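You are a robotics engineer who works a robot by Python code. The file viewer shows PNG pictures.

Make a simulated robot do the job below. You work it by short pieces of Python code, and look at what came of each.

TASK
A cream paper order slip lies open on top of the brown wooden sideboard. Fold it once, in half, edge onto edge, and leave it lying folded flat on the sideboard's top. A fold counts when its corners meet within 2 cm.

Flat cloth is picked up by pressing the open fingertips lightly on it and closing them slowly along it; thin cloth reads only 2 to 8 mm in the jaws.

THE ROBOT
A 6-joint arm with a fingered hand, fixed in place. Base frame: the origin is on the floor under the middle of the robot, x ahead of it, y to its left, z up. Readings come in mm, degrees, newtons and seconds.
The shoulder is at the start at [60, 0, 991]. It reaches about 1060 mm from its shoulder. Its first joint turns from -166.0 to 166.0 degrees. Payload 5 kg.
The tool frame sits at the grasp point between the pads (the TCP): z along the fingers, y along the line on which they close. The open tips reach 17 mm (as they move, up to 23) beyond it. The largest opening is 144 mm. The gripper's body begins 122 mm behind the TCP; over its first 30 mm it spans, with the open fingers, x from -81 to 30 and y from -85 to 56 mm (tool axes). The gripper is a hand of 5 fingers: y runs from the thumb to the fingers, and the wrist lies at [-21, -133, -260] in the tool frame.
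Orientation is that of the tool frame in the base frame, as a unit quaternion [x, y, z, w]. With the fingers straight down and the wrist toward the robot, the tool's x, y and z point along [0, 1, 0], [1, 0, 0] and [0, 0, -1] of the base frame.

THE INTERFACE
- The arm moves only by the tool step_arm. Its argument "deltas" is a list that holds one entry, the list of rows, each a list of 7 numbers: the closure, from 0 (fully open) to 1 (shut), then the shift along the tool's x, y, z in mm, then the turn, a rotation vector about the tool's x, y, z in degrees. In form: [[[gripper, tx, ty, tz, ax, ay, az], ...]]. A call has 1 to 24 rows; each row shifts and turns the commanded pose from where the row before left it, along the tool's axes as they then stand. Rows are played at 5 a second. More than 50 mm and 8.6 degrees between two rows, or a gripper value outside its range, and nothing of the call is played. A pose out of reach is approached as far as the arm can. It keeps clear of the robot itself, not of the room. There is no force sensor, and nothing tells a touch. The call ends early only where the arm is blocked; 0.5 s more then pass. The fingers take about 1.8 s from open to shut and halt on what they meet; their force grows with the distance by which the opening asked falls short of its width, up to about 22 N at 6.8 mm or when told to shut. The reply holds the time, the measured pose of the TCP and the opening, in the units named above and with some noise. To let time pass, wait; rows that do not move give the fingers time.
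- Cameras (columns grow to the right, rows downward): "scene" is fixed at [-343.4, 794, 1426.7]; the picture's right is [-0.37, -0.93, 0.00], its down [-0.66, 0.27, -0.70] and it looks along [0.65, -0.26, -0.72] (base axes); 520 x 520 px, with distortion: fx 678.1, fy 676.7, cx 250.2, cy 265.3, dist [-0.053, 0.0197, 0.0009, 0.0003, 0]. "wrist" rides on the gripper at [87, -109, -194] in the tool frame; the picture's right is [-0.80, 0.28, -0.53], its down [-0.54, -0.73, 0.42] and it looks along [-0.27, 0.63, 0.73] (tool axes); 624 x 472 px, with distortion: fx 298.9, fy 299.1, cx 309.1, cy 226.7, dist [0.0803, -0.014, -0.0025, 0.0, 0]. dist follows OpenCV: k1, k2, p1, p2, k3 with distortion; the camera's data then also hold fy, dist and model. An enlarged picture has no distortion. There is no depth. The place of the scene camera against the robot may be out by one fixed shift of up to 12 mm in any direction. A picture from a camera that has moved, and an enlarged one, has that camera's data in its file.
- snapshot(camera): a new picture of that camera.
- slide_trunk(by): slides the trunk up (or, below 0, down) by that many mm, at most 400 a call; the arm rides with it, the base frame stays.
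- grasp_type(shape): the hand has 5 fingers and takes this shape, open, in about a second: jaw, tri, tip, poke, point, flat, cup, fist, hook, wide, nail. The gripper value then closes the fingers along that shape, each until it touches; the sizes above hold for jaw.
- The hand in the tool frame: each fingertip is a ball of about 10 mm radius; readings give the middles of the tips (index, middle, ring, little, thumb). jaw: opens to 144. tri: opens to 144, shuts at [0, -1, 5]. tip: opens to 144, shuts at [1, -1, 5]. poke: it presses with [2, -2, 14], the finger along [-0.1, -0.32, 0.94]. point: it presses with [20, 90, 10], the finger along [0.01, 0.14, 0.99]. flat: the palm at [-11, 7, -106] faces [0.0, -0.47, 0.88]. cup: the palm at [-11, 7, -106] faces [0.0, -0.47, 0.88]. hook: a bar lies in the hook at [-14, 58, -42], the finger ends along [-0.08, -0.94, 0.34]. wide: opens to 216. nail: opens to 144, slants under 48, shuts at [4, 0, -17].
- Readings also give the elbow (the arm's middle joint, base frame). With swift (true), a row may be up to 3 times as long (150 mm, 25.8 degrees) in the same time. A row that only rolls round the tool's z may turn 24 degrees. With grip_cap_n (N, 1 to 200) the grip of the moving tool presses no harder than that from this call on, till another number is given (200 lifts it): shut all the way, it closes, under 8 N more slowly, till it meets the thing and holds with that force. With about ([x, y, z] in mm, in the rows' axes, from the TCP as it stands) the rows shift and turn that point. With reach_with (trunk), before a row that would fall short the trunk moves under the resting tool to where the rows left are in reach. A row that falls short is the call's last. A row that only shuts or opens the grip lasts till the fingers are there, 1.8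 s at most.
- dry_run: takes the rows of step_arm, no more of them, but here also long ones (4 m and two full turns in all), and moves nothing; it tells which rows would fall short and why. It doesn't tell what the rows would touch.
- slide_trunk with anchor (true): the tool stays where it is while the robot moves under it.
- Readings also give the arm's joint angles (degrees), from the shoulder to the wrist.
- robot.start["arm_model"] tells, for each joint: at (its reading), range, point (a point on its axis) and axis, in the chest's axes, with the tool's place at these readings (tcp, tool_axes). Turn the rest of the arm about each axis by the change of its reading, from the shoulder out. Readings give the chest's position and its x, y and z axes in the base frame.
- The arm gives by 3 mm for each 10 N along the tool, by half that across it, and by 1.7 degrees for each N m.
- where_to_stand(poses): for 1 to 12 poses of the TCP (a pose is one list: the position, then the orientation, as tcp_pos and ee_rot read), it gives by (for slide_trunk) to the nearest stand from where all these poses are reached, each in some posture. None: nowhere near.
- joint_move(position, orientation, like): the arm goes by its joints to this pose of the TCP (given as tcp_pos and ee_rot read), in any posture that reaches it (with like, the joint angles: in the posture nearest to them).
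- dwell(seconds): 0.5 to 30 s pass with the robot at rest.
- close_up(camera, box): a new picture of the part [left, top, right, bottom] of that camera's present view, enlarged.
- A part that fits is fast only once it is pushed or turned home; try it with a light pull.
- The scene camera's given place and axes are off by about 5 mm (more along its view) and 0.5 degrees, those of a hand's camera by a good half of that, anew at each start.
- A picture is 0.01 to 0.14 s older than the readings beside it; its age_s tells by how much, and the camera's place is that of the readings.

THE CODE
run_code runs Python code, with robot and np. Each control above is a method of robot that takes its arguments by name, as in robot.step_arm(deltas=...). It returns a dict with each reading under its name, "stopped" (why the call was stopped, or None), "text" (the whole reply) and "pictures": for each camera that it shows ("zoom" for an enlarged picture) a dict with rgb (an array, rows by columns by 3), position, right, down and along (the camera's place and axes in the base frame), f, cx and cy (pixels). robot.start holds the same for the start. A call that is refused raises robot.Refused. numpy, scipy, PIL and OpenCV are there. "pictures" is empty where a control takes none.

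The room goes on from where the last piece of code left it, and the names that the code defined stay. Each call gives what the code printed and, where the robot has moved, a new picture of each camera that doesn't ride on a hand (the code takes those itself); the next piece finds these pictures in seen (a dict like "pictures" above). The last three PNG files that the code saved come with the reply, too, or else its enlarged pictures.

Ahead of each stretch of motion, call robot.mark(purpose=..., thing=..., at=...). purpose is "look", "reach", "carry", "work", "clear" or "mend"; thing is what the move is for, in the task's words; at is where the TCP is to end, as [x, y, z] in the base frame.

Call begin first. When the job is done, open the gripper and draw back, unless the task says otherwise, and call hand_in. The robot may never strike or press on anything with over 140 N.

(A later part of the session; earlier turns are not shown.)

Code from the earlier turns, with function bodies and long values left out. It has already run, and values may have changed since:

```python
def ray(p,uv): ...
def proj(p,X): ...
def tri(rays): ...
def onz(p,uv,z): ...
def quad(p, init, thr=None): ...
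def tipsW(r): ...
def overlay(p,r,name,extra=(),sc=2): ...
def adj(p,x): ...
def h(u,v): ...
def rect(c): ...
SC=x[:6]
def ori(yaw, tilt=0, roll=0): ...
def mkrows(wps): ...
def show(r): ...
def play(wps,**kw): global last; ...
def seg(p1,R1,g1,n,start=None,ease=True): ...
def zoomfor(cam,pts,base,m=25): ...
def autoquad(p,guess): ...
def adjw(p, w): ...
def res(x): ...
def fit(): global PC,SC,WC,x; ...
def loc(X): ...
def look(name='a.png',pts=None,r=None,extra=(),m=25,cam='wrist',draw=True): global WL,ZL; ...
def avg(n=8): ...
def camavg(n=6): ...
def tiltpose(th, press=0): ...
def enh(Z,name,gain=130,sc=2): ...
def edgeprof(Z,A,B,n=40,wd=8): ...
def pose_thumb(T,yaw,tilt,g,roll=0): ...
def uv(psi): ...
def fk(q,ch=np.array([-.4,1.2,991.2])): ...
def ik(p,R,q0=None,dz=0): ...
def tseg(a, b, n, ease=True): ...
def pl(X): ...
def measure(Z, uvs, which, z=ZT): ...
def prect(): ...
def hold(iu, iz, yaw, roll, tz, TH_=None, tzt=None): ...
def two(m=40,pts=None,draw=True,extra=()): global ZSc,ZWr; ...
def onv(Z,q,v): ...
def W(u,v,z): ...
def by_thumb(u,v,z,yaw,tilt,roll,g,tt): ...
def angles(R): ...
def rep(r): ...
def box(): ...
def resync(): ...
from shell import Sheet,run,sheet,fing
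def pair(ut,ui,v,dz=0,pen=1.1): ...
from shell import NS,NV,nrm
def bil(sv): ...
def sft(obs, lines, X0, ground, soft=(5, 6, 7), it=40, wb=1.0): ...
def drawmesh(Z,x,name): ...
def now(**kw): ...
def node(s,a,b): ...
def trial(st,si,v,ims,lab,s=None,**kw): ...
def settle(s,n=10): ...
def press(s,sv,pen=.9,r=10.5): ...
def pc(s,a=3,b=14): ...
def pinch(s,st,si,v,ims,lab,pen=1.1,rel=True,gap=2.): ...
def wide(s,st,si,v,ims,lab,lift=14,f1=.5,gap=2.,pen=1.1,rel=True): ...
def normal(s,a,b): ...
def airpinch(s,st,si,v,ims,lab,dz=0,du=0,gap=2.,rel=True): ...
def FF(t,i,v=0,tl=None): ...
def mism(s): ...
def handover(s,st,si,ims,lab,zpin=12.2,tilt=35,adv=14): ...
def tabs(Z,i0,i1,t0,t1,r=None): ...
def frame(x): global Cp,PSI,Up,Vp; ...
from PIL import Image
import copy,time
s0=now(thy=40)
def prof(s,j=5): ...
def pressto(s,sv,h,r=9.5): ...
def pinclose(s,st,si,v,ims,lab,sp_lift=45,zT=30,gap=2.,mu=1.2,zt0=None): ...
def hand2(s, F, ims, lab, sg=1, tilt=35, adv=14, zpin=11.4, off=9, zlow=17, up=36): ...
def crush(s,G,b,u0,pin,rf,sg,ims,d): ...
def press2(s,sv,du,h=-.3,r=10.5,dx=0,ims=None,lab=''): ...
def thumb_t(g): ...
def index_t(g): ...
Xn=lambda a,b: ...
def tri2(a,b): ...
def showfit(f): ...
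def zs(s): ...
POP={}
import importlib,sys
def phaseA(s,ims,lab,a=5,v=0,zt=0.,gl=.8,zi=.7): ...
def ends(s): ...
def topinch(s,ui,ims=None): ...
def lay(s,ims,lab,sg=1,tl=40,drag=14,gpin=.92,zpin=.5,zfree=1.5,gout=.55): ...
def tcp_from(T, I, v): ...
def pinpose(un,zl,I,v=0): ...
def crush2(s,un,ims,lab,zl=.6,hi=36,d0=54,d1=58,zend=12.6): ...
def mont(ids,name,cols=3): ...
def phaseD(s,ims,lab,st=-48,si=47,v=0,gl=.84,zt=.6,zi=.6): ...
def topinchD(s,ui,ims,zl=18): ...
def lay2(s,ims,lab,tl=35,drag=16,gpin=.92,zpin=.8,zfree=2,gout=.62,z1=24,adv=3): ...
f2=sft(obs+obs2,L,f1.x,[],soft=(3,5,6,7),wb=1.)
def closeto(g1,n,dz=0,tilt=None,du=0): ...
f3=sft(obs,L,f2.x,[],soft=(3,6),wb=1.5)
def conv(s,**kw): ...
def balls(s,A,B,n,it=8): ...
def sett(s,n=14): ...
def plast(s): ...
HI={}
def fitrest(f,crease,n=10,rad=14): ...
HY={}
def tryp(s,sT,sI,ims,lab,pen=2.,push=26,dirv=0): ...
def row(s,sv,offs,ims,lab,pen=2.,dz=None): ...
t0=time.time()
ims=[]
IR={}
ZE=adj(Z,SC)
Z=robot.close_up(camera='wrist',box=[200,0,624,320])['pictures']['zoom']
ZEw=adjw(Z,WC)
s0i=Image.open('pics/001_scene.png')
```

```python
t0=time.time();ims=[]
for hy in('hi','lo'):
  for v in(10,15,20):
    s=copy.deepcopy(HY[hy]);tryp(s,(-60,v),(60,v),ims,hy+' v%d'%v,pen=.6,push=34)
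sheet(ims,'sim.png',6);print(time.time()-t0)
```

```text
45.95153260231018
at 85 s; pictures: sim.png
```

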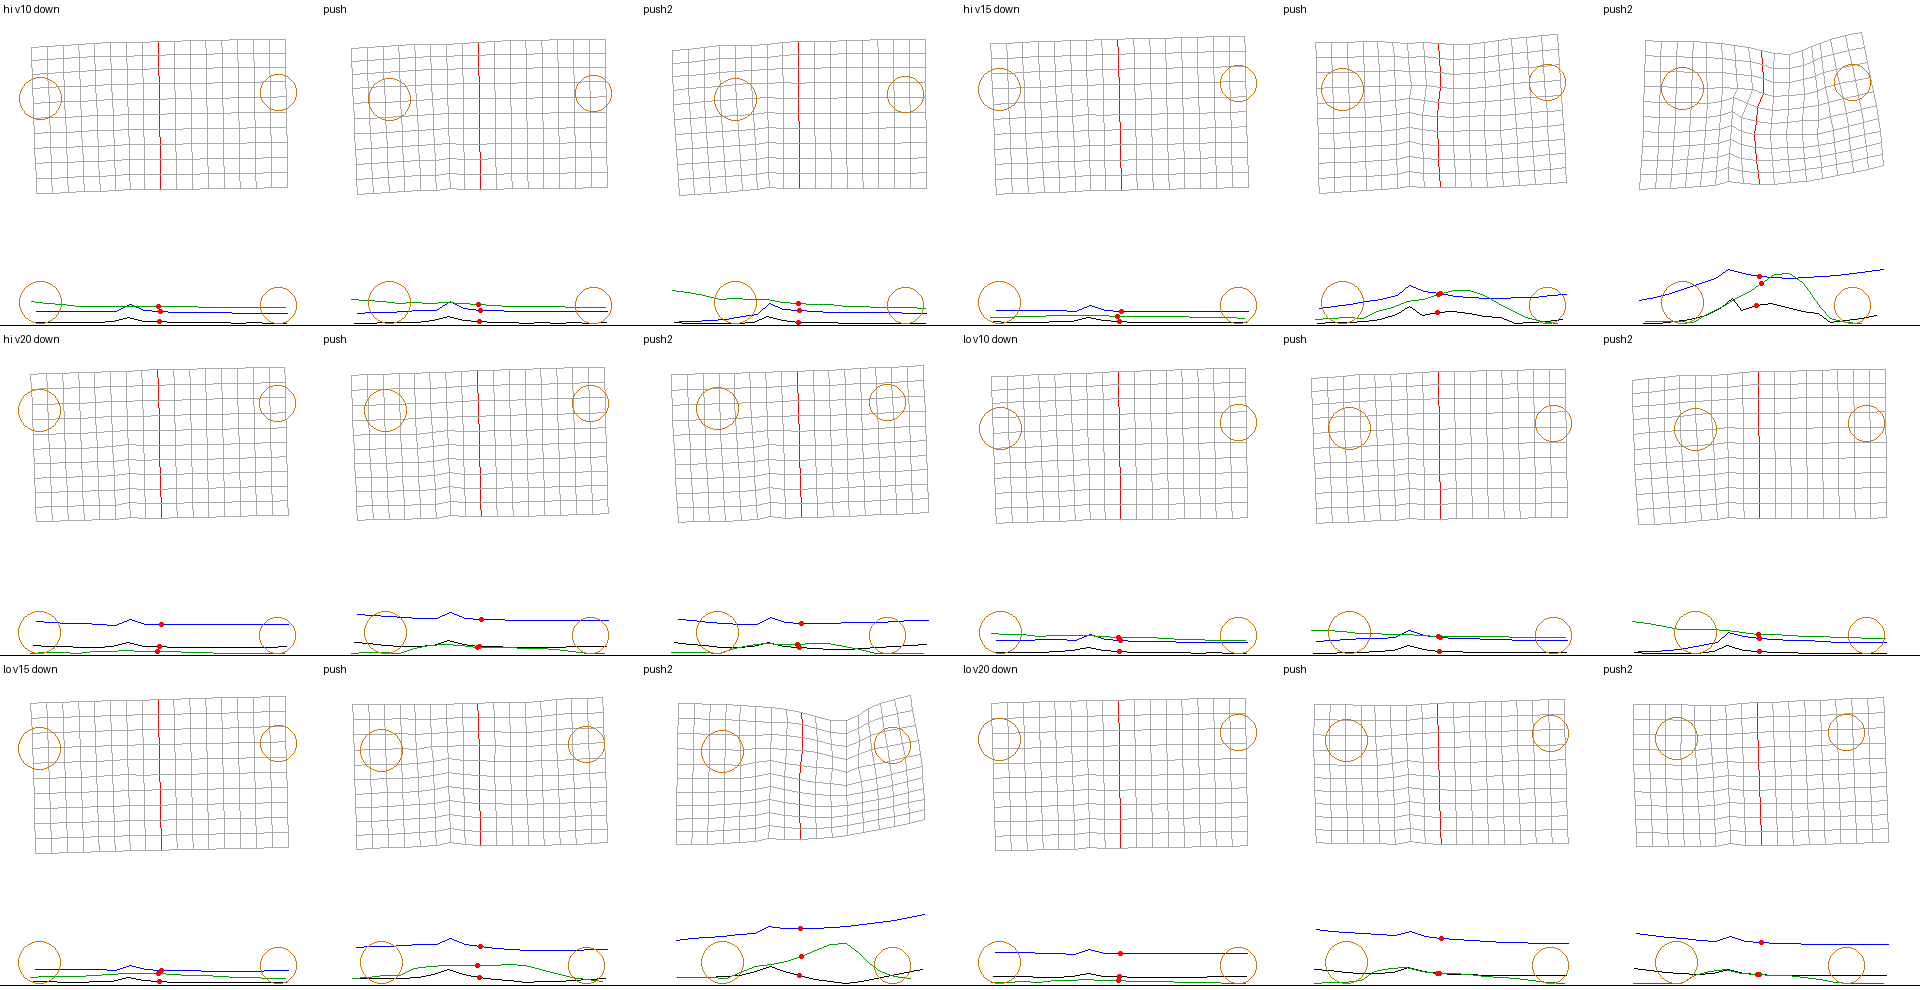

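```python
src=open('shell2.py').read()
old=src[src.index("        out=[];i=np.nonzero(x[:,2]<s.t+2)[0]"):src.index("        for k,(c,ax,r,mu,*LL)")]
new='''        out=[];P=(x[s.SI]*s.SW[:,:,None]).sum(1);ue=getattr(s,'ue',1e4);dx=P[:,0]-ue;dz=P[:,2];cor=(dx>0)&(dz>0);hy=np.hypot(dx,dz)+1e-9
        d=np.where(cor,hy,np.maximum(dx,dz));N=np.where(cor[:,None],np.c_[dx/hy,0*dx,dz/hy],np.where((dx>dz)[:,None],[1.,0,0],[0,0,1.]))
        i=np.nonzero((d<s.t+2)&((np.arange(len(P))<s.n)|(hy<5)))[0]
        out.append((np.c_[s.SI[i],s.SI[i,0]],np.c_[s.SW[i],np.zeros(len(i))],N[i],d[i]-s.t,np.full(len(i),s.mut),np.zeros((len(i),3))))
'''
src=src.replace(old,new).replace("g=lambda p:(160+sc*(p[0]-c[0]),325-sc*p[2])","zo=325 if getattr(s,'ue',1e4)>900 else 240;g=lambda p:(160+sc*(p[0]-c[0]),zo-sc*p[2])").replace("d.line([(0,325),(320,325)],fill=0)","ue=min(getattr(s,'ue',1e4),200);d.line([(0,zo),g((ue,0,0)),g((ue,0,-60))],fill=0)")
open('shell3.py','w').write(src);import shell3;importlib.reload(shell3)
def conv(s,**kw):
    n=shell3.Sheet(thy=kw.pop('thy',40),ks=kw.pop('ks',150));n.x=s.x.copy();n.th0=s.th0.copy()
    for k,v in kw.items():setattr(n,k,v)
    return n
def align(s):
    X=s.x.reshape(NS,NV,3);d=X[8,-1]-X[8,0];a=np.arctan2(d[0],d[1]);c,sn=np.cos(a),np.sin(a);s.x[:,:2]=(s.x[:,:2]-X[8,5,:2])@np.array([[c,sn],[-sn,c]])
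def edgebend(s,ims,lab,st=-10,v=0,off=0.,pen=2.,zi=-9,gapi=.5,mui=1.2):
    align(s);T=node(s,st,v);t=lambda z:[T[0],v,11.7+z,10.5]
    balls(s,[t(12)],[t(-pen)],14);s.ue=node(s,0,v)[0]+off;ue=s.ue;I=lambda u,z:[t(-pen),[ue+u,v,z,9]];s.F=None
    balls(s,I(34,26),I(32,-2),22);ims.append(s.draw(lab));balls(s,I(32,-2),I(20,-16),18);ims.append(s.draw(''));balls(s,I(20,-16),I(10.2+gapi,zi),16);ims.append(s.draw('pressed'))
    balls(s,I(10.2+gapi,zi),I(50,20),24);pc(s,3,12);ims.append(s.draw('released'))
    balls(s,[t(-pen)],[[T[0]-70,v,11.7-pen,10.5]],30,it=6);s.ue=1e4;sett(s,16);ims.append(s.draw('back'));zs(s)
t0=time.time();ims=[];EB={}
for hy,st,v in(('hi',-10,0),('lo',-10,8),('hi',-28,8)):
    s=conv(HY[hy]);edgebend(s,ims,'%s st%d v%d'%(hy,st,v),st,v);EB[hy,st,v]=s
sheet(ims,'sim.png',5);print(time.time()-t0)
```

```text
[[  0.   0. -33.  56. -10.  23.   0.   0.   0.]
 [  0.   0. -16.  53. -10.  45.   0.   0.   0.]
 [  0.   0.  -5.  39. -15.  42.   0.   0.   0.]
 [-24.   0.  -8.  -9.  -7.   0.   0.   0.   0.]
 [-41.   0.   0.  52.  -3.   0.   0.   0.   0.]]
[[ 6.  7.  7.  8.  8.  9. 13. 13. 14. 11.  9.  6.  4.  2.  1.  1.  1.]
 [ 3.  3.  3.  4.  4.  5.  8.  8. 11.  8.  5.  3.  2.  1.  1.  1.  1.]
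 [ 1.  1.  1.  1.  1.  1.  2.  3.  6.  3.  2.  1.  1.  2.  2.  3.  4.]
 [ 9.  8.  7.  6.  5.  6.  7.  6.  5.  6.  6.  7.  8.  9. 10. 11. 12.]
 [18. 16. 15. 14. 15. 16. 18. 16. 15. 15. 15. 15. 16. 17. 18. 19. 20.]]
[[  0.   0. -33.  42. -10.   0.   0.   0.   0.]
 [  0.   0. -16.  41. -10.   0.   0.   0. -17.]
 [  0.   0. -21.  30. -21.  37.   0.   8.   0.]
 [-25.   0.  13.  -8. -11.  34.   0.   0.   0.]
 [-42.   0.   0.   1.  -3.   0.   0.   0.   0.]]
[[14. 17. 19. 20. 20. 19. 17. 16. 14. 12. 10. 18. 12. 11. 12. 12. 10.]
 [12. 15. 18. 17. 13. 11.  7.  7.  6.  8.  9. 16. 22. 16. 23. 17. 15.]
 [ 8. 11. 11. 13. 12. 11. 10. 10.  5.  1.  7. 10. 13. 19. 13. 19. 16.]
 [ 6.  7.  7.  7.  7.  6.  4.  3.  2.  4.  8. 13. 13. 15. 17. 15. 17.]
 [ 3.  2.  2.  2.  1.  2.  3.  7. 11. 15. 15. 11.  8. 12.  8.  8. 12.]]
[[  0.   0. -33.  80. -10.  19.   3.   0.   0.]
 [  0.   0. -16.  68. -10.  31.  29.   0.   0.]
 [  0.   0.  -5.  45.  -7.  60.  29.   0.   0.]
 [-24.   0.  -8.  -0.  -7.  33.   0.   0.   0.]
 [-41.   0.   0.  50.  -3. -54.  78.  28. -16.]]
[[21. 23. 26. 30. 33. 37. 43. 42. 42. 38. 33. 29. 24. 19. 14.  9.  5.]
 [12. 14. 17. 20. 23. 27. 33. 32. 33. 30. 25. 20. 15. 10.  6.  4.  3.]
 [ 2.  3.  4.  6.  8. 12. 17. 17. 19. 17. 12.  7.  4.  1.  1.  1.  1.]
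 [ 9.  8.  6.  4.  3.  2.  1.  2.  4.  3.  1.  3.  5.  7. 10. 12. 14.]
 [24. 22. 21. 19. 17. 13.  9. 10. 10.  4.  6. 12. 17. 21. 23. 26. 28.]]
45.282360553741455
at 85 s; pictures: sim.png
```

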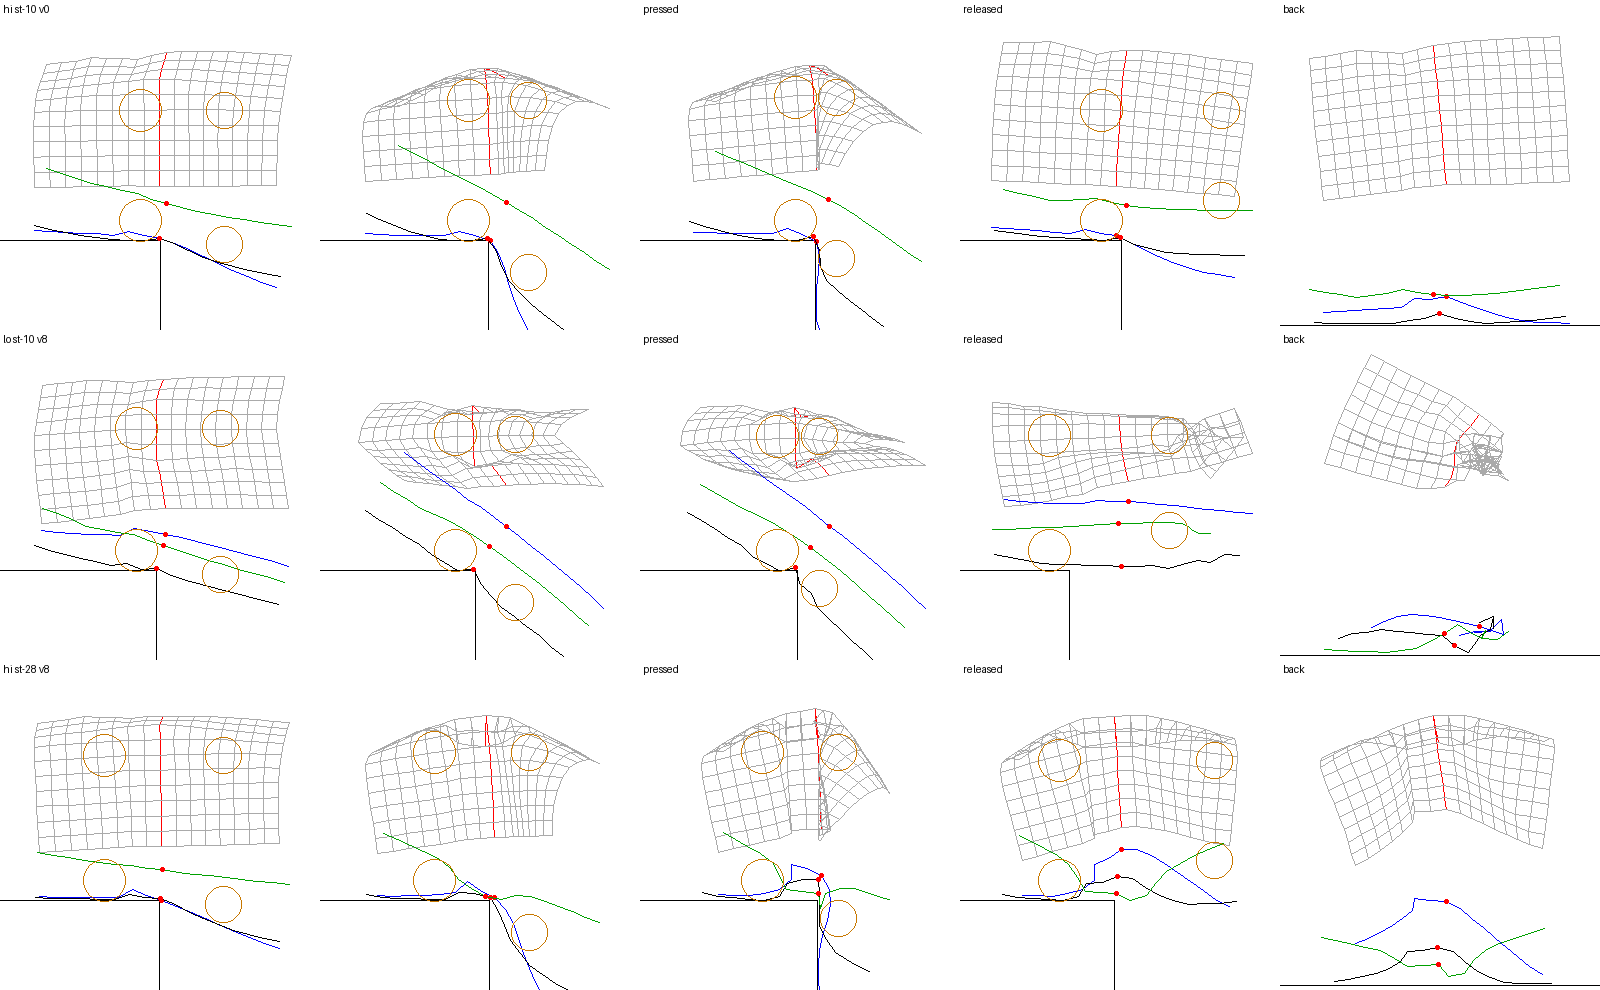

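```python
JX=np.array([9,-16,-39.]);JZ=np.array([1.5,0,2.5])
def rowpush(s,st,si,vt,ims,lab,pen=1.5,push=30):
    align(s);T=node(s,st,vt);I=node(s,si,0)
    f=lambda d,z:[[T[0]+d,vt,11.7+z,10.5]]+[[I[0],vt+o,10.2+z+dz,9] for o,dz in zip(JX,JZ)]
    s.F=None;balls(s,f(0,20),f(0,-pen),26);ims.append(s.draw(lab+' down'));balls(s,f(0,-pen),f(push/2,-pen),int(push*.7));ims.append(s.draw('push'));balls(s,f(push/2,-pen),f(push,-pen),int(push*.6));ims.append(s.draw('push2'));return f
t0=time.time();ims=[];RP={}
for hy,st,si,vt in(('hi',-46,46,22),('hi',-46,46,15),('hi',-46,25,22),('lo',-46,46,22),('lo',-58,46,18),('hi',-58,10,18)):
    s=conv(HY[hy]);f=rowpush(s,st,si,vt,ims,'%s %d %d v%d'%(hy,st,si,vt));RP[hy,st,si,vt]=(s,f)
sheet(ims,'sim.png',6);print(time.time()-t0)
```

```text
39.38828420639038
at 85 s; pictures: sim.png
```

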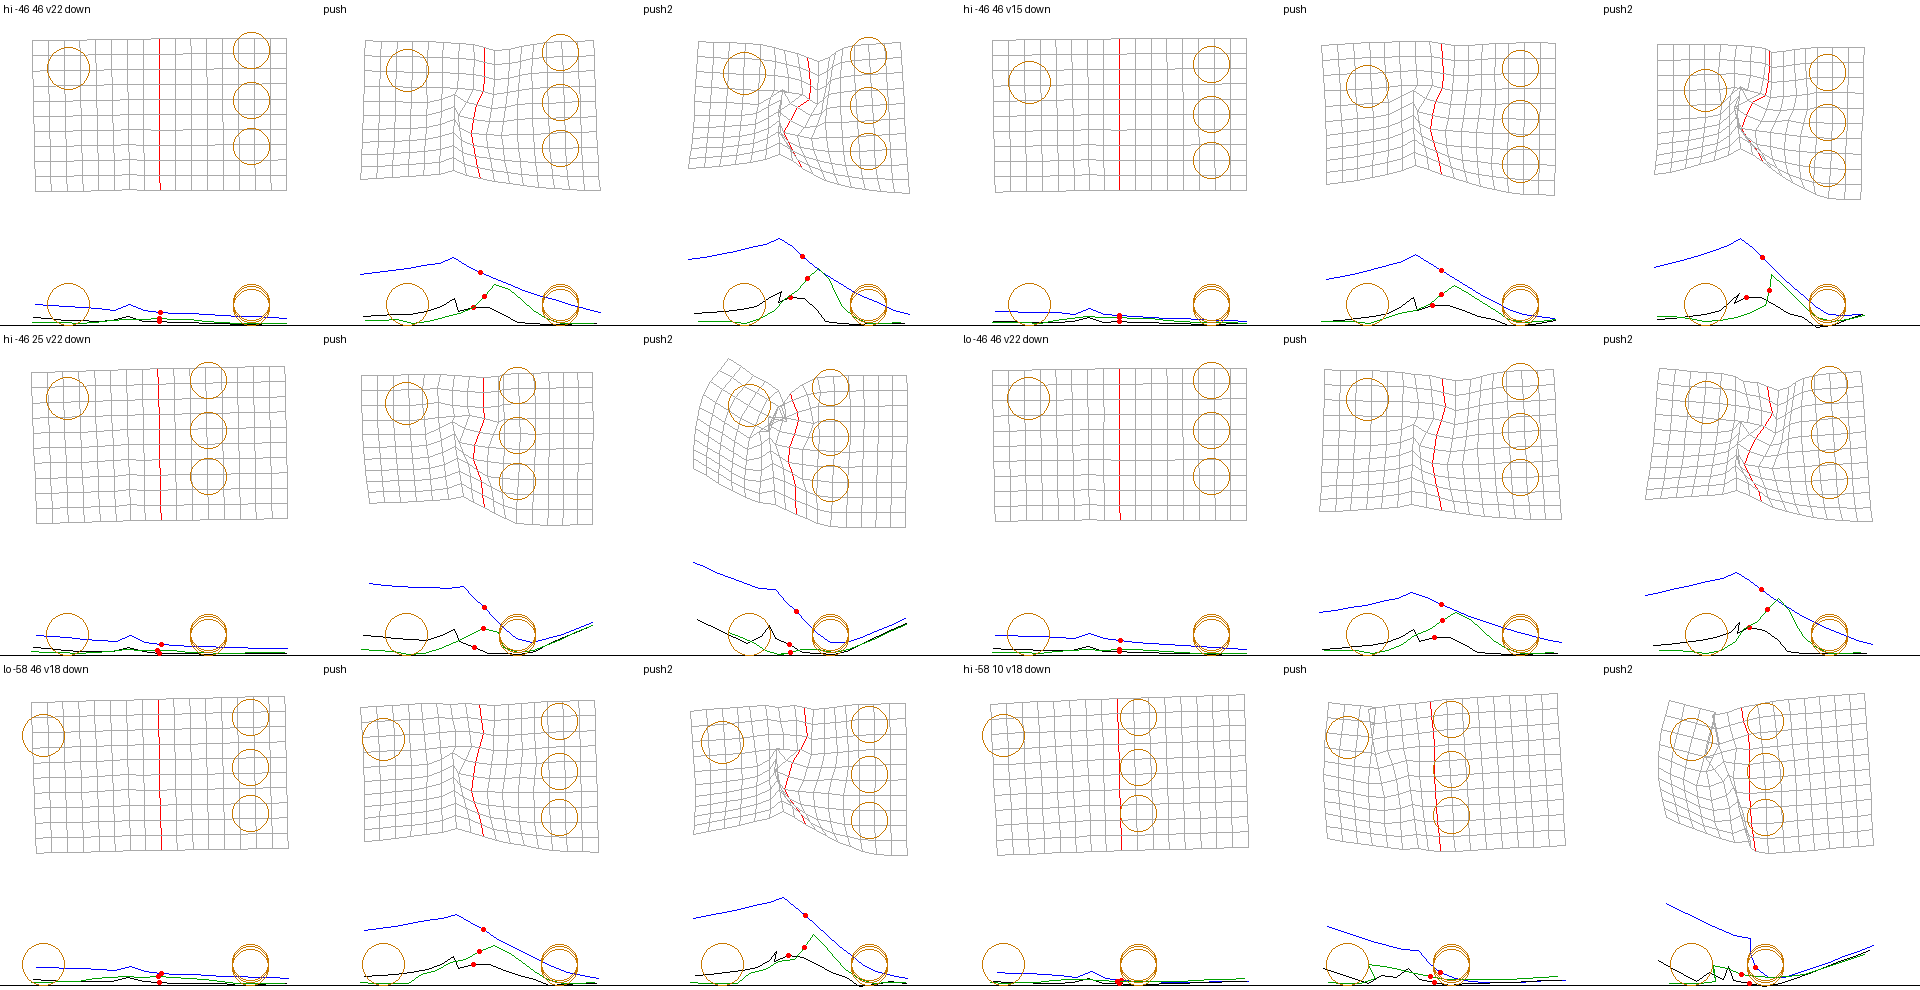

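```python
def score(s,f):
    A=s.x-s.x.mean(0);B=np.array([pl(X) for X in f.x]);B=B-B.mean(0);U,S_,Vt=np.linalg.svd(A.T@B);R=U@np.diag([1,1,np.linalg.det(U@Vt)])@Vt;return np.sqrt((((A@R)-B)**2).sum(1).mean()).round(2)
def tent(thy,ks,diag,Lb=70):
    s=shell3.Sheet(thy=thy,ks=ks,diag=diag,Lb=Lb);s.x=s0.x.copy();M=s0.creases()
    for i in(5,6,7):s.setline(i,M[i])
    sett(s,8);return s
def history(thy,ks,diag,p1,p2,ims=None):
    s=tent(thy,ks,diag);X=node(s,-15.9,13);f=lambda z:[[X[0],X[1],11.7+z,10.5]]
    balls(s,f(38),f(8),24,it=6);balls(s,f(8),f(-p1),18,it=10);balls(s,f(-p1),f(-p1),5);balls(s,f(-p1),f(26),18);sett(s,16);a=score(s,f2);sA=copy.deepcopy(s)
    T=node(s,-45,1);I=node(s,45,1);f=lambda d,z:[[T[0]+d,T[1],11.7+z,10.5],[I[0],I[1],10.2+z,9]]
    balls(s,f(0,14),f(0,-p2),16);balls(s,f(0,-p2),f(17,-p2),22);sB=copy.deepcopy(s);wall=s.x[:,2].max();balls(s,f(17,-p2),f(8,-p2),8);balls(s,f(8,-p2),f(0,22),18);sett(s,16)
    print(thy,ks,diag,p1,p2,'dish',a,'wall',round(wall),'after',score(s,f3))
    if ims is not None:ims+=[sA.draw('%d %d %s'%(thy,ks,diag)),sB.draw(),s.draw()]
    return sA,sB,s
t0=time.time();ims=[];HH={}
for a in[(40,150,'alt',4,4),(40,150,'uni',4,4),(25,150,'alt',4,4),(25,150,'uni',4,4),(30,30,'uni',4,4),(30,30,'alt',4,5)]:HH[a]=history(*a,ims)
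sheet(ims,'sim.png',6);print(time.time()-t0)
```

```text
40 150 alt 4 4 dish 1.43 wall 17 after 4.94
40 150 uni 4 4 dish 2.13 wall 18 after 5.1
25 150 alt 4 4 dish 1.57 wall 17 after 5.2
25 150 uni 4 4 dish 2.27 wall 18 after 4.41
30 30 uni 4 4 dish 2.14 wall 17 after 5.13
30 30 alt 4 5 dish 1.46 wall 18 after 4.84
117.14207577705383
at 85 s; pictures: sim.png
```

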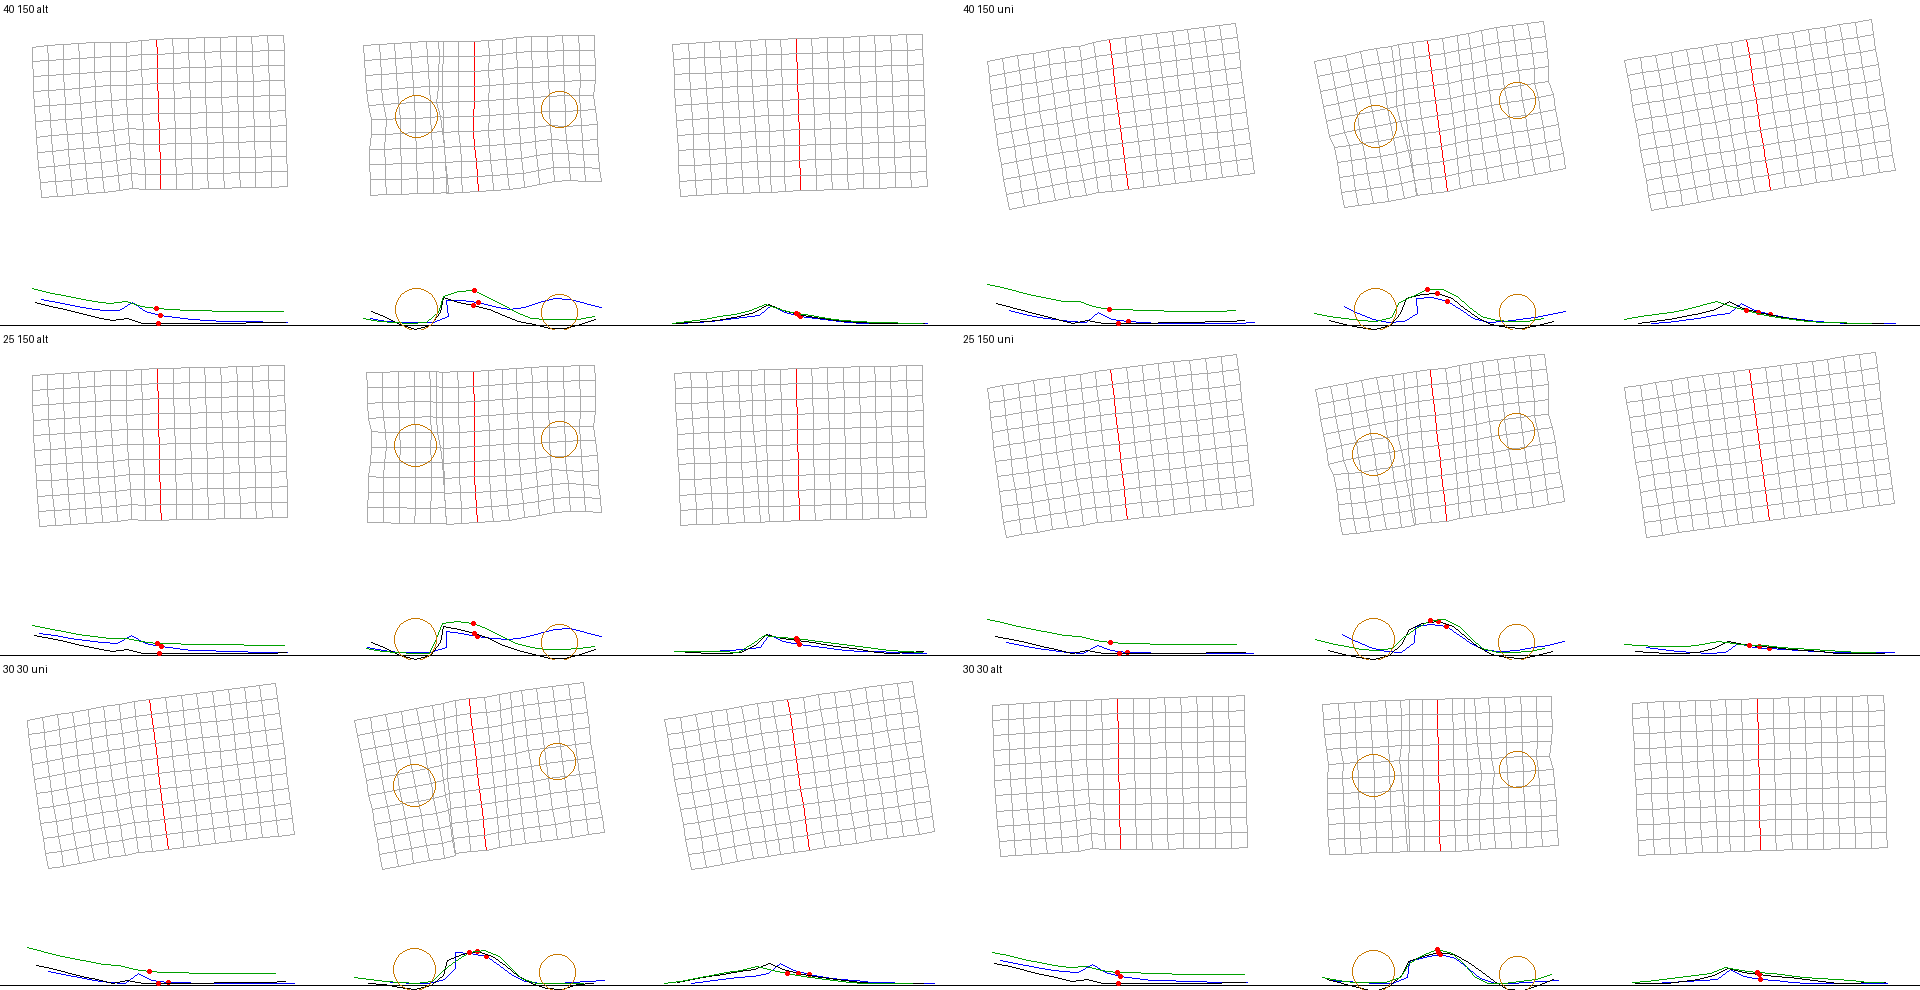

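```python
def hist2(s,p2,push,ims,lab,v=1):
    s.x[:,:2]-=s.x[8*NV+5,:2];sett(s,3)
    T=node(s,-46,v);I=node(s,46,v);f=lambda d,z:[[T[0]+d,T[1],11.7+z,10.5],[I[0],I[1],10.2+z,9]]
    balls(s,f(0,14),f(0,-p2),18);balls(s,f(0,-p2),f(push,-p2),22);wall=s.x[:,2].max();ims.append(s.draw(lab))
    balls(s,f(push,-p2),f(push*.6,-p2),6);balls(s,f(push*.6,-p2),f(push*.4,24),20);sett(s,16);ims.append(s.draw('free'))
    print(lab,'wall',round(wall),'score',score(s,f3));zs(s);pc(s,3,10);plast(s);return s
t0=time.time();ims=[]
HY['c']=hist2(conv(POP[150,40,-5]),5,18,ims,'c')
s=conv(POP[150,40,-5],thy=28);m=s.m[s.H[:,:2]];c=m.mean(1);Lh=np.abs(m[:,0,1]-m[:,1,1])<.1
s.th0[Lh&(np.abs(c[:,0]+16)<9)&(np.abs(c[:,1]-15.2)<1)]=np.radians(-25);s.setline(3,[0]*7+[-10,-20,-25]);sett(s,10);print('dish',score(s,f2))
HY['d']=hist2(copy.deepcopy(s),2.5,18,ims,'d')
s=conv(s,thy=40);HY['e']=hist2(s,2.5,18,ims,'e')
sheet(ims,'sim.png',6);print(time.time()-t0)
```

```text
c wall 24 score 2.52
[[ 6.  4.  3.  2.  1.  4. 11.  7.  4.  3.  2.  2.  1.  1.  2.  2.  3.]
 [ 6.  4.  3.  2.  1.  3.  9.  5.  3.  2.  1.  1.  1.  1.  1.  2.  3.]
 [ 7.  5.  3.  1.  1.  1.  5.  2.  1.  1.  1.  1.  1.  1.  1.  2.  3.]
 [ 9.  9.  9.  7.  5.  3.  1.  1.  1.  2.  2.  2.  2.  2.  3.  2.  2.]
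 [15. 15. 15. 13. 12. 10.  9.  7.  6.  5.  5.  5.  5.  5.  5.  5.  4.]]
[[  0. -27. -33.  78. -10.   0.   0.]
 [  0. -20. -16.  78. -11.   0.   0.]
 [  0.   0.  -7.  75.  -9.   0.   0.]
 [  0.   0.  -1.  40.  -3.   0.   0.]
 [  0.   0.  -5.  40.  -0.   0.   0.]]
[((-60, 19), 'D', -12), ((-52, -11), 'D', -7), ((-52, 11), 'D', -42), ((-44, 11), 'D', -16), ((-28, 11), 'D', -21), ((-20, 4), 'D', -28), ((-20, 11), 'D', 10), ((-20, 19), 'D', -67), ((-12, 4), 'D', -27), ((-12, 19), 'D', -8), ((-12, 23), 'L', -11), ((-12, 27), 'D', -8), ((-4, 23), 'L', -11), ((52, 11), 'D', -24), ((60, 19), 'D', -7)]
dish 1.44
d wall 18 score 4.48
[[3. 2. 2. 1. 1. 2. 7. 5. 4. 3. 2. 2. 1. 1. 1. 1. 1.]
 [3. 2. 2. 1. 1. 2. 7. 5. 4. 3. 3. 2. 1. 1. 1. 1. 1.]
 [3. 2. 1. 1. 1. 3. 7. 6. 5. 4. 3. 2. 2. 1. 1. 1. 1.]
 [5. 3. 2. 1. 1. 4. 7. 6. 6. 4. 3. 3. 2. 1. 1. 1. 1.]
 [5. 4. 3. 1. 1. 4. 7. 6. 5. 5. 4. 3. 2. 2. 1. 1. 1.]]
[[  0.  -8. -45.  60. -10.   0.   0.]
 [  0. -16. -16.  55. -11.   0.   0.]
 [ -4. -11.  -7.  46.  -9.   0.   0.]
 [-10. -36.  -1.  23.  -3.   0.   0.]
 [-25. -25.  -5.  36.  -0.   0.   0.]]
[((-36, -4), 'D', -10), ((-28, 4), 'D', -14), ((-20, 4), 'D', -28), ((-20, 11), 'D', 10), ((-20, 15), 'L', -25), ((-12, 4), 'D', -21), ((-12, 15), 'L', -25), ((-12, 19), 'D', -6)]
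e wall 25 score 2.11
[[ 1.  1.  1.  1.  2.  4. 10.  6.  4.  2.  1.  1.  1.  1.  1.  1.  1.]
 [ 2.  1.  1.  1.  1.  3.  8.  4.  2.  1.  1.  1.  1.  1.  1.  1.  1.]
 [ 5.  3.  2.  1.  1.  1.  5.  2.  1.  1.  1.  1.  1.  1.  1.  2.  2.]
 [12. 10.  8.  6.  5.  3.  1.  1.  2.  2.  3.  3.  3.  4.  4.  5.  5.]
 [17. 16. 14. 11. 10.  9.  8.  7.  7.  7.  7.  7.  7.  7.  7.  8.  8.]]
[[  0.  -2. -33.  86. -10.   0.   0.]
 [  0.   0. -16.  84. -11.   0.   0.]
 [  0.   0.  -7.  79.  -9.   0.   0.]
 [-10.   0.  -1.  41.  -3.   0.   0.]
 [-25.   0.  -5.  38.  -0.   0.   0.]]
[((-28, 11), 'D', -16), ((-20, 4), 'D', -28), ((-20, 11), 'D', 10), ((-20, 15), 'L', -25), ((-20, 19), 'D', -58), ((-12, 4), 'D', -27), ((-12, 15), 'L', -25), ((-12, 19), 'D', -14), ((-12, 23), 'L', -7), ((-4, 23), 'L', -7)]
28.554973363876343
at 85 s; pictures: sim.png
```

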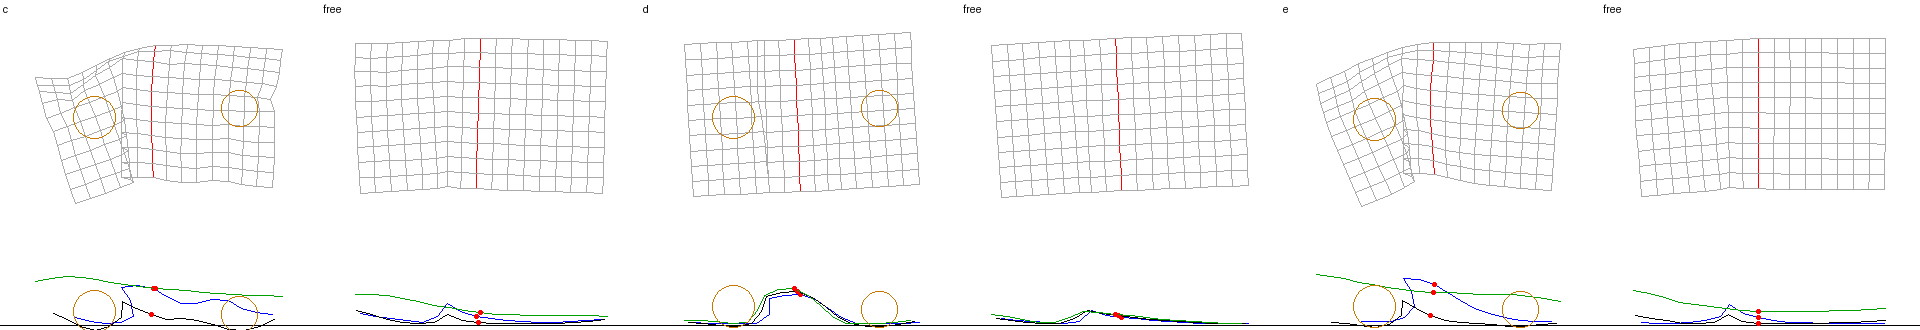

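```python
def edgerow(s,ims,lab,st=-12,vt=18,off=0.,pen=1.5,zi=-9,gapi=0):
    align(s);T=node(s,st,vt);t=lambda z:[T[0],vt,11.7+z,10.5]
    balls(s,[t(14)],[t(-pen)],16);s.ue=node(s,0,0)[0]+off;ue=s.ue
    I=lambda u,z,a:[t(-pen)]+[[ue+u+dz*np.sin(a),vt+o,z+dz*np.cos(a),9] for o,dz in zip(JX,JZ)];s.F=None
    balls(s,I(30,40,0),I(28,4,.3),30);ims.append(s.draw(lab));balls(s,I(28,4,.3),I(22,-10,.6),16);ims.append(s.draw(''));balls(s,I(22,-10,.6),I(10.2+gapi,zi,.9),16);ims.append(s.draw('pressed'))
    balls(s,I(10.2+gapi,zi,.9),I(30,-6,.6),14);balls(s,I(30,-6,.6),I(80,0,.6),22);pc(s,3,12);ims.append(s.draw('released'))
    s.F=None;s.ue=1e4;s.x[:,2]-=min(0,s.x[:,2].min()-.6);s.v=0;sett(s,30);ims.append(s.draw('back'));zs(s)
t0=time.time();ims=[]
for hy,thy,st,vt in(('hi',28,-12,18),('e',28,-12,18),('hi',40,-12,18),('lo',28,-26,20)):
    s=conv(HY[hy],thy=thy,ks=60);edgerow(s,ims,'%s %d st%d v%d'%(hy,thy,st,vt),st,vt);EB[hy,thy,st,vt]=s
sheet(ims,'sim.png',5);print(time.time()-t0)
```

```text
[[  0.   0. -33.  80. -10.  11.   0.   0.   0.]
 [  0.   0. -16.  68. -10.  33.   0.   0.   0.]
 [  0.   0.  -5.  45. -15.  56.   5.   0.   0.]
 [-24.   0.  -8.  -9.  -7.  61.   0.   0.   0.]
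 [-41.   0.   0.  36.  -3.  47.   0.   0.   0.]]
[[ 1.  2.  4.  6.  8. 11. 18. 16. 16. 14. 12.  9.  7.  5.  4.  2.  1.]
 [ 1.  2.  3.  5.  7. 10. 16. 15. 17. 14. 12.  9.  7.  5.  3.  2.  1.]
 [ 1.  1.  2.  3.  5.  8. 13. 14. 17. 14. 11.  9.  7.  5.  3.  2.  1.]
 [ 2.  3.  3.  3.  5.  8. 11. 14. 17. 14. 11.  8.  6.  5.  3.  2.  1.]
 [ 4.  4.  4.  3.  7.  9. 13. 14. 16. 13. 10.  8.  6.  4.  3.  2.  1.]]
[[  0.  -2. -33.  86. -10.  26.   0.   0.   0.]
 [  0.   0. -16.  84. -21.  47.  19.   0.   0.]
 [  0.   0.  -7.  68. -20.  66.  33.   0.   0.]
 [-10.   0.  -1.  28.  -3.  68.  31.   0.   0.]
 [-25.   0.  -5.  27.  -0.  60.  29.   0.   0.]]
[[ 1.  4.  7. 11. 15. 20. 27. 27. 28. 25. 22. 18. 14. 11.  7.  4.  1.]
 [ 1.  3.  6. 10. 13. 18. 25. 25. 28. 26. 22. 18. 14. 10.  7.  4.  1.]
 [ 1.  3.  6.  8. 12. 16. 22. 24. 29. 26. 22. 18. 14. 10.  7.  4.  1.]
 [ 2.  5.  7.  9. 12. 15. 18. 23. 29. 27. 22. 17. 13. 10.  7.  4.  1.]
 [ 4.  6.  8. 10. 13. 17. 20. 24. 29. 27. 22. 17. 13. 10.  7.  4.  1.]]
[[  0.   0. -33.  80. -10.   0.   0.   0.   0.]
 [  0.   0. -16.  68. -10.  23.   0.   0.   0.]
 [  0.   0.  -5.  45. -15.  48.  14.   0.   0.]
 [-24.   0.  -8.  -9.  -7.  53.  15.   0.   0.]
 [-41.   0.   0.  51.  -3.  42.  10.   0.   0.]]
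[[ 1.  3.  4.  6.  8. 12. 18. 16. 15. 14. 12. 10.  7.  6.  4.  2.  1.]
 [ 1.  2.  3.  5.  7. 10. 16. 15. 16. 14. 12. 10.  7.  5.  4.  2.  1.]
 [ 1.  1.  2.  3.  5.  8. 13. 14. 17. 15. 12.  9.  7.  5.  3.  2.  1.]
 [ 2.  3.  3.  3.  5.  8. 11. 13. 17. 14. 11.  9.  7.  5.  3.  2.  1.]
 [ 4.  4.  4.  4.  7. 10. 13. 14. 16. 14. 11.  9.  7.  5.  3.  2.  1.]]
[[  0.   0. -33.  50. -10.   0.   0.   0.   0.]
 [  0.   0. -16.  45. -10.  19.   0.   0.   0.]
 [  0.   0. -21.  30. -31.  43.   0.   0.   0.]
 [-25.   0. -12.  -8. -11.  65.   0.   0.   0.]
 [-42.   0.   0.  36.  -3.  41.   0.   0.   0.]]
[[ 1.  1.  2.  3.  4.  6. 12. 10. 10.  9.  8.  6.  4.  3.  2.  1.  1.]
 [ 1.  1.  1.  2.  3.  5. 11. 10. 11.  9.  8.  6.  4.  3.  2.  1.  1.]
 [ 1.  1.  1.  1.  2.  4.  8.  8. 11.  9.  7.  5.  4.  3.  2.  1.  1.]
 [ 2.  2.  1.  1.  2.  4.  7.  8. 11.  9.  7.  5.  4.  3.  2.  1.  1.]
 [ 3.  3.  2.  1.  3.  6.  9.  9. 11.  9.  6.  5.  3.  2.  2.  1.  1.]]
63.63239860534668
at 85 s; pictures: sim.png
```

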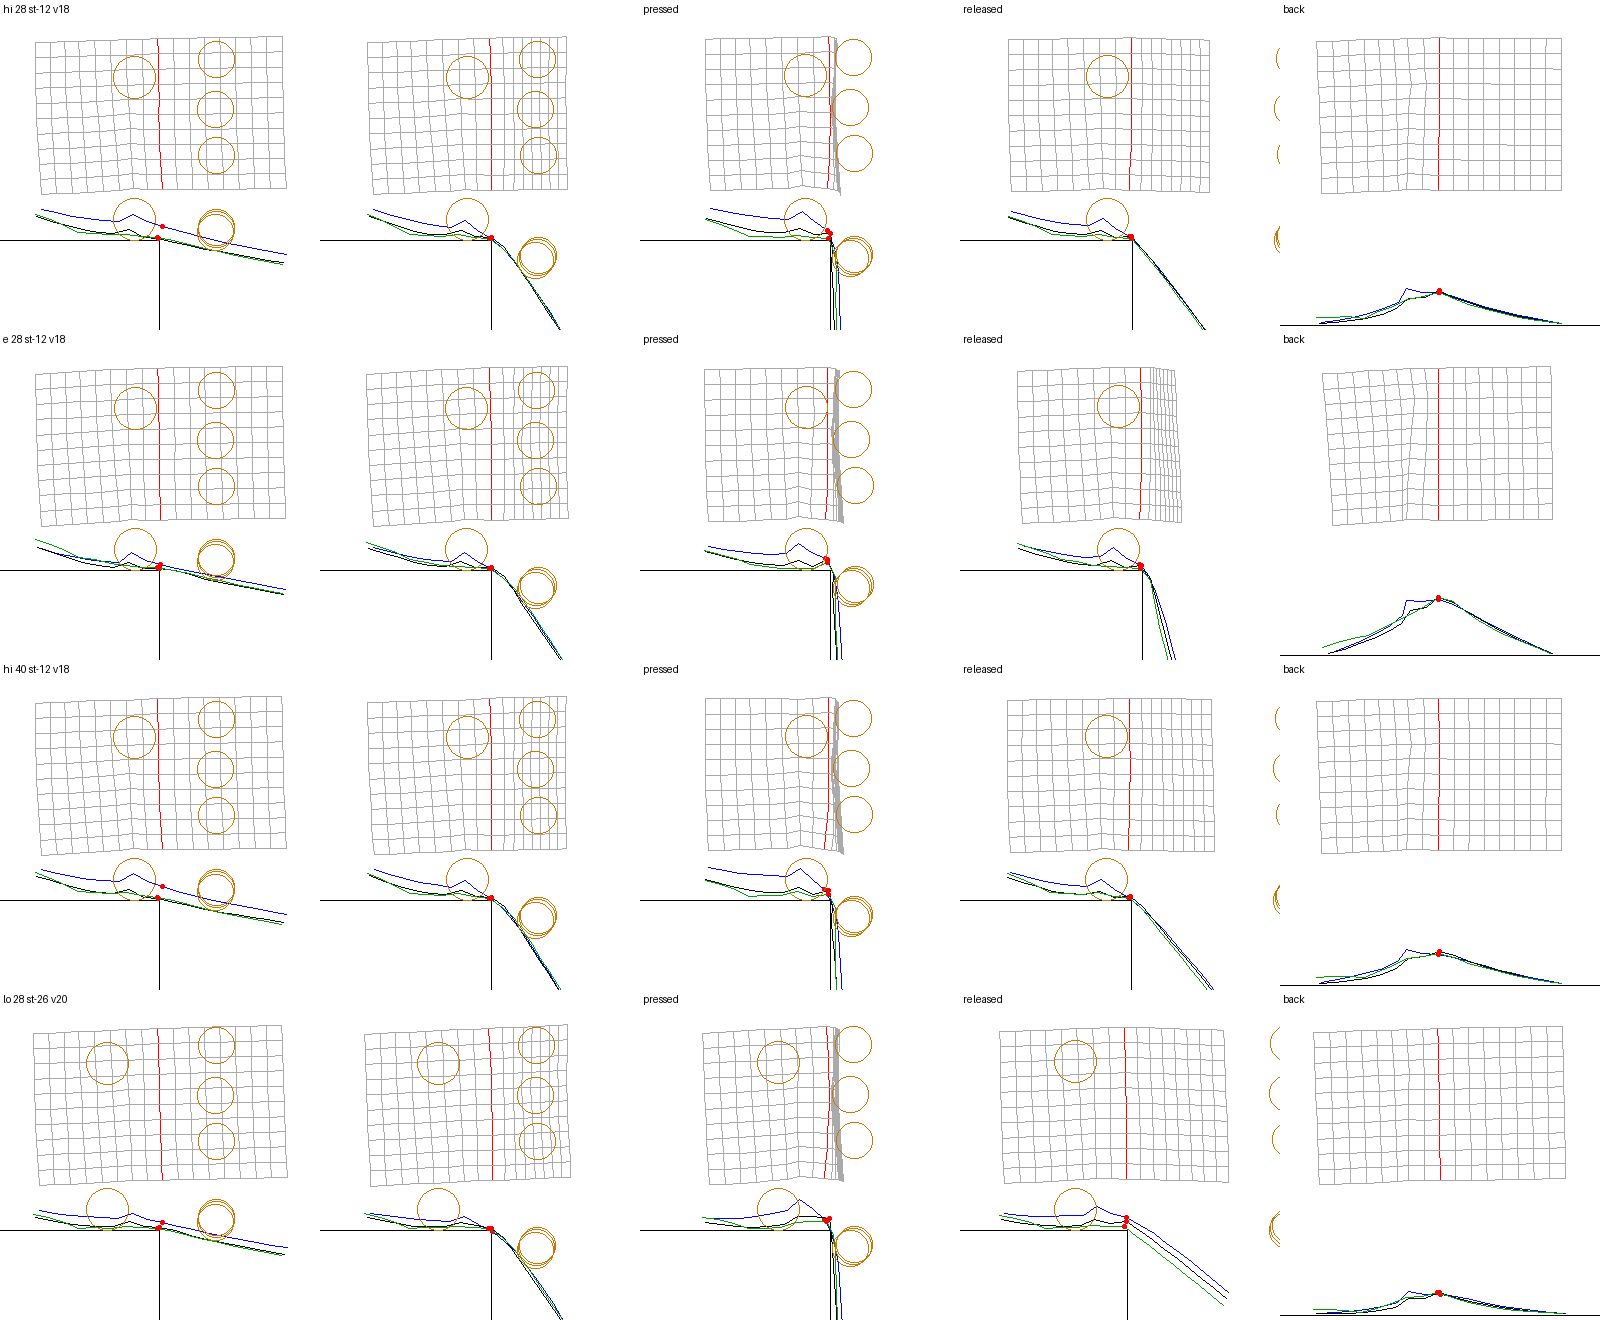

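```python
def pullback(s,st,vt,pen=1.5):
    # emulate: thumb holds the slip while the flap rides up onto the top
    align(s);T=node(s,st,vt);t=lambda z:[[T[0],vt,11.7+z,10.5]];s.F=None
    balls(s,t(T[2]+3),t(-pen),int(T[2])+8);balls(s,t(-pen),t(34),26);sett(s,12)
def rowD(s,ims,lab,st=-47,si=46,vt=8,pen=2.,JX=JX,JZ=JZ):
    align(s);T=node(s,st,vt);I=node(s,si,0);T[0]-=1;I[0]+=1
    def f(ut,z,k=1):return [[ut,vt,11.7+z,10.5]]+[[I[0],vt+o,10.2+z+dz*k,9] for o,dz in zip(JX,JZ)]
    s.F=None;balls(s,f(T[0],14),f(T[0],-pen),18);ims.append(s.draw(lab+' down'))
    balls(s,f(T[0],-pen),f(T[0]+20,-pen),24);ims.append(s.draw('push20'));balls(s,f(T[0]+20,-pen),f(I[0]-45,-pen),30);ims.append(s.draw('span45'))
    balls(s,f(I[0]-45,-pen),f(I[0]-32,3),16);balls(s,f(I[0]-32,3),f(I[0]-20,18),20);ims.append(s.draw('pinch'));pc(s,3,12)
    X=s.x.reshape(NS,NV,3);print(lab,'end z',X[0,[0,5,10],2].round(),X[-1,[0,5,10],2].round());return f
t0=time.time();ims=[];PB={}
for key,pen in((('hi',28,-12,18),4.),(('hi',40,-12,18),2.),(('lo',28,-26,20),4.)):
    s=copy.deepcopy(EB[key]);pullback(s,-14,18,3);ims.append(s.draw('pulled back'));pc(s,3,12);PB[key]=copy.deepcopy(s);rowD(s,ims,str(key),pen=pen)
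sheet(ims,'sim.png',5);print(time.time()-t0)
```

```text
[[  0.   0. -33.  77. -10.  11.   0.   0.   0.]
 [  0.   0. -16.  66. -10.  33.   0.   0.   0.]
 [  0.   0.  -5.  45. -15.  56.   5.   0.   0.]
 [-24.   0.  -8.  -9.  -7.  58.   0.   0.   0.]
 [-41.   0.   0.  36.  -3.  47.   0.   0.   0.]]
[[   0.   -0. -113.   77.  -10.  114.    0.    0.  -17.]
 [   0.    0.  -87.   66.  -10.  125.    0.    0.  -22.]
 [   0.    0.  -39.   43.  -15.  143.    5.    0.  -28.]
 [ -32.    0.  -69.   -9.  -25.  144.    0.    0.  -32.]
 [ -39.   11.  -79.   36.   -3.  131.    0.    0.  -36.]]
('hi', 28, -12, 18) end z [6. 2. 1.] [1. 1. 1.]
[[  0.   0. -33.  80. -10.   0.   0.   0.   0.]
 [  0.   0. -16.  68. -10.  23.   0.   0.   0.]
 [  0.   0.  -5.  45. -15.  48.  14.   0.   0.]
 [-24.   0.  -8.  -9.  -7.  53.  15.   0.   0.]
 [-41.   0.   0.  51.  -3.  42.  10.   0.   0.]]
[[  0.   0. -33. 124. -10. -40.   0.  15.  14.]
 [  0. -16. -16. 132. -31. 135.   0.  45.   0.]
 [  0.   0.  -5.  61. -15. 133.  14. -15. -16.]
 [-24.   0. -26.  -9.  -7. 131.  15.   0.   0.]
 [-41.   0.   0.  16.   1. 119.  13.   0.   0.]]
('hi', 40, -12, 18) end z [ 1.  9. 29.] [34. 27. 32.]
[[  0.   0. -33.  50. -10.   0.   0.   0.   0.]
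 [  0.   0. -16.  45. -10.  19.   0.   0.   0.]
 [  0.   0. -21.  30. -31.  43.   0.   0.   0.]
 [-25.   0. -12.  -8. -11.  54.   0.   0.   0.]
 [-32.   0.   0.  36.  -3.  41.   0.   0.   0.]]
[[ 175.  157.   71.  110.  141. -109.   32.   90.   80.]
 [   0. -246.   -5.   80.    4.   34.  111. -171.  -46.]
 [   0.  -57.  -36.   21.  134.  110.  145. -151. -151.]
 [ -52.    0. -112.   -8.   -8.   67.   94. -157. -176.]
 [ -41.   23.  -90.   23.  144.   51.   91.  -93. -205.]]
('lo', 28, -26, 20) end z [29. 29. 53.] [20.  9. 19.]
57.65055441856384
at 85 s; pictures: sim.png
```

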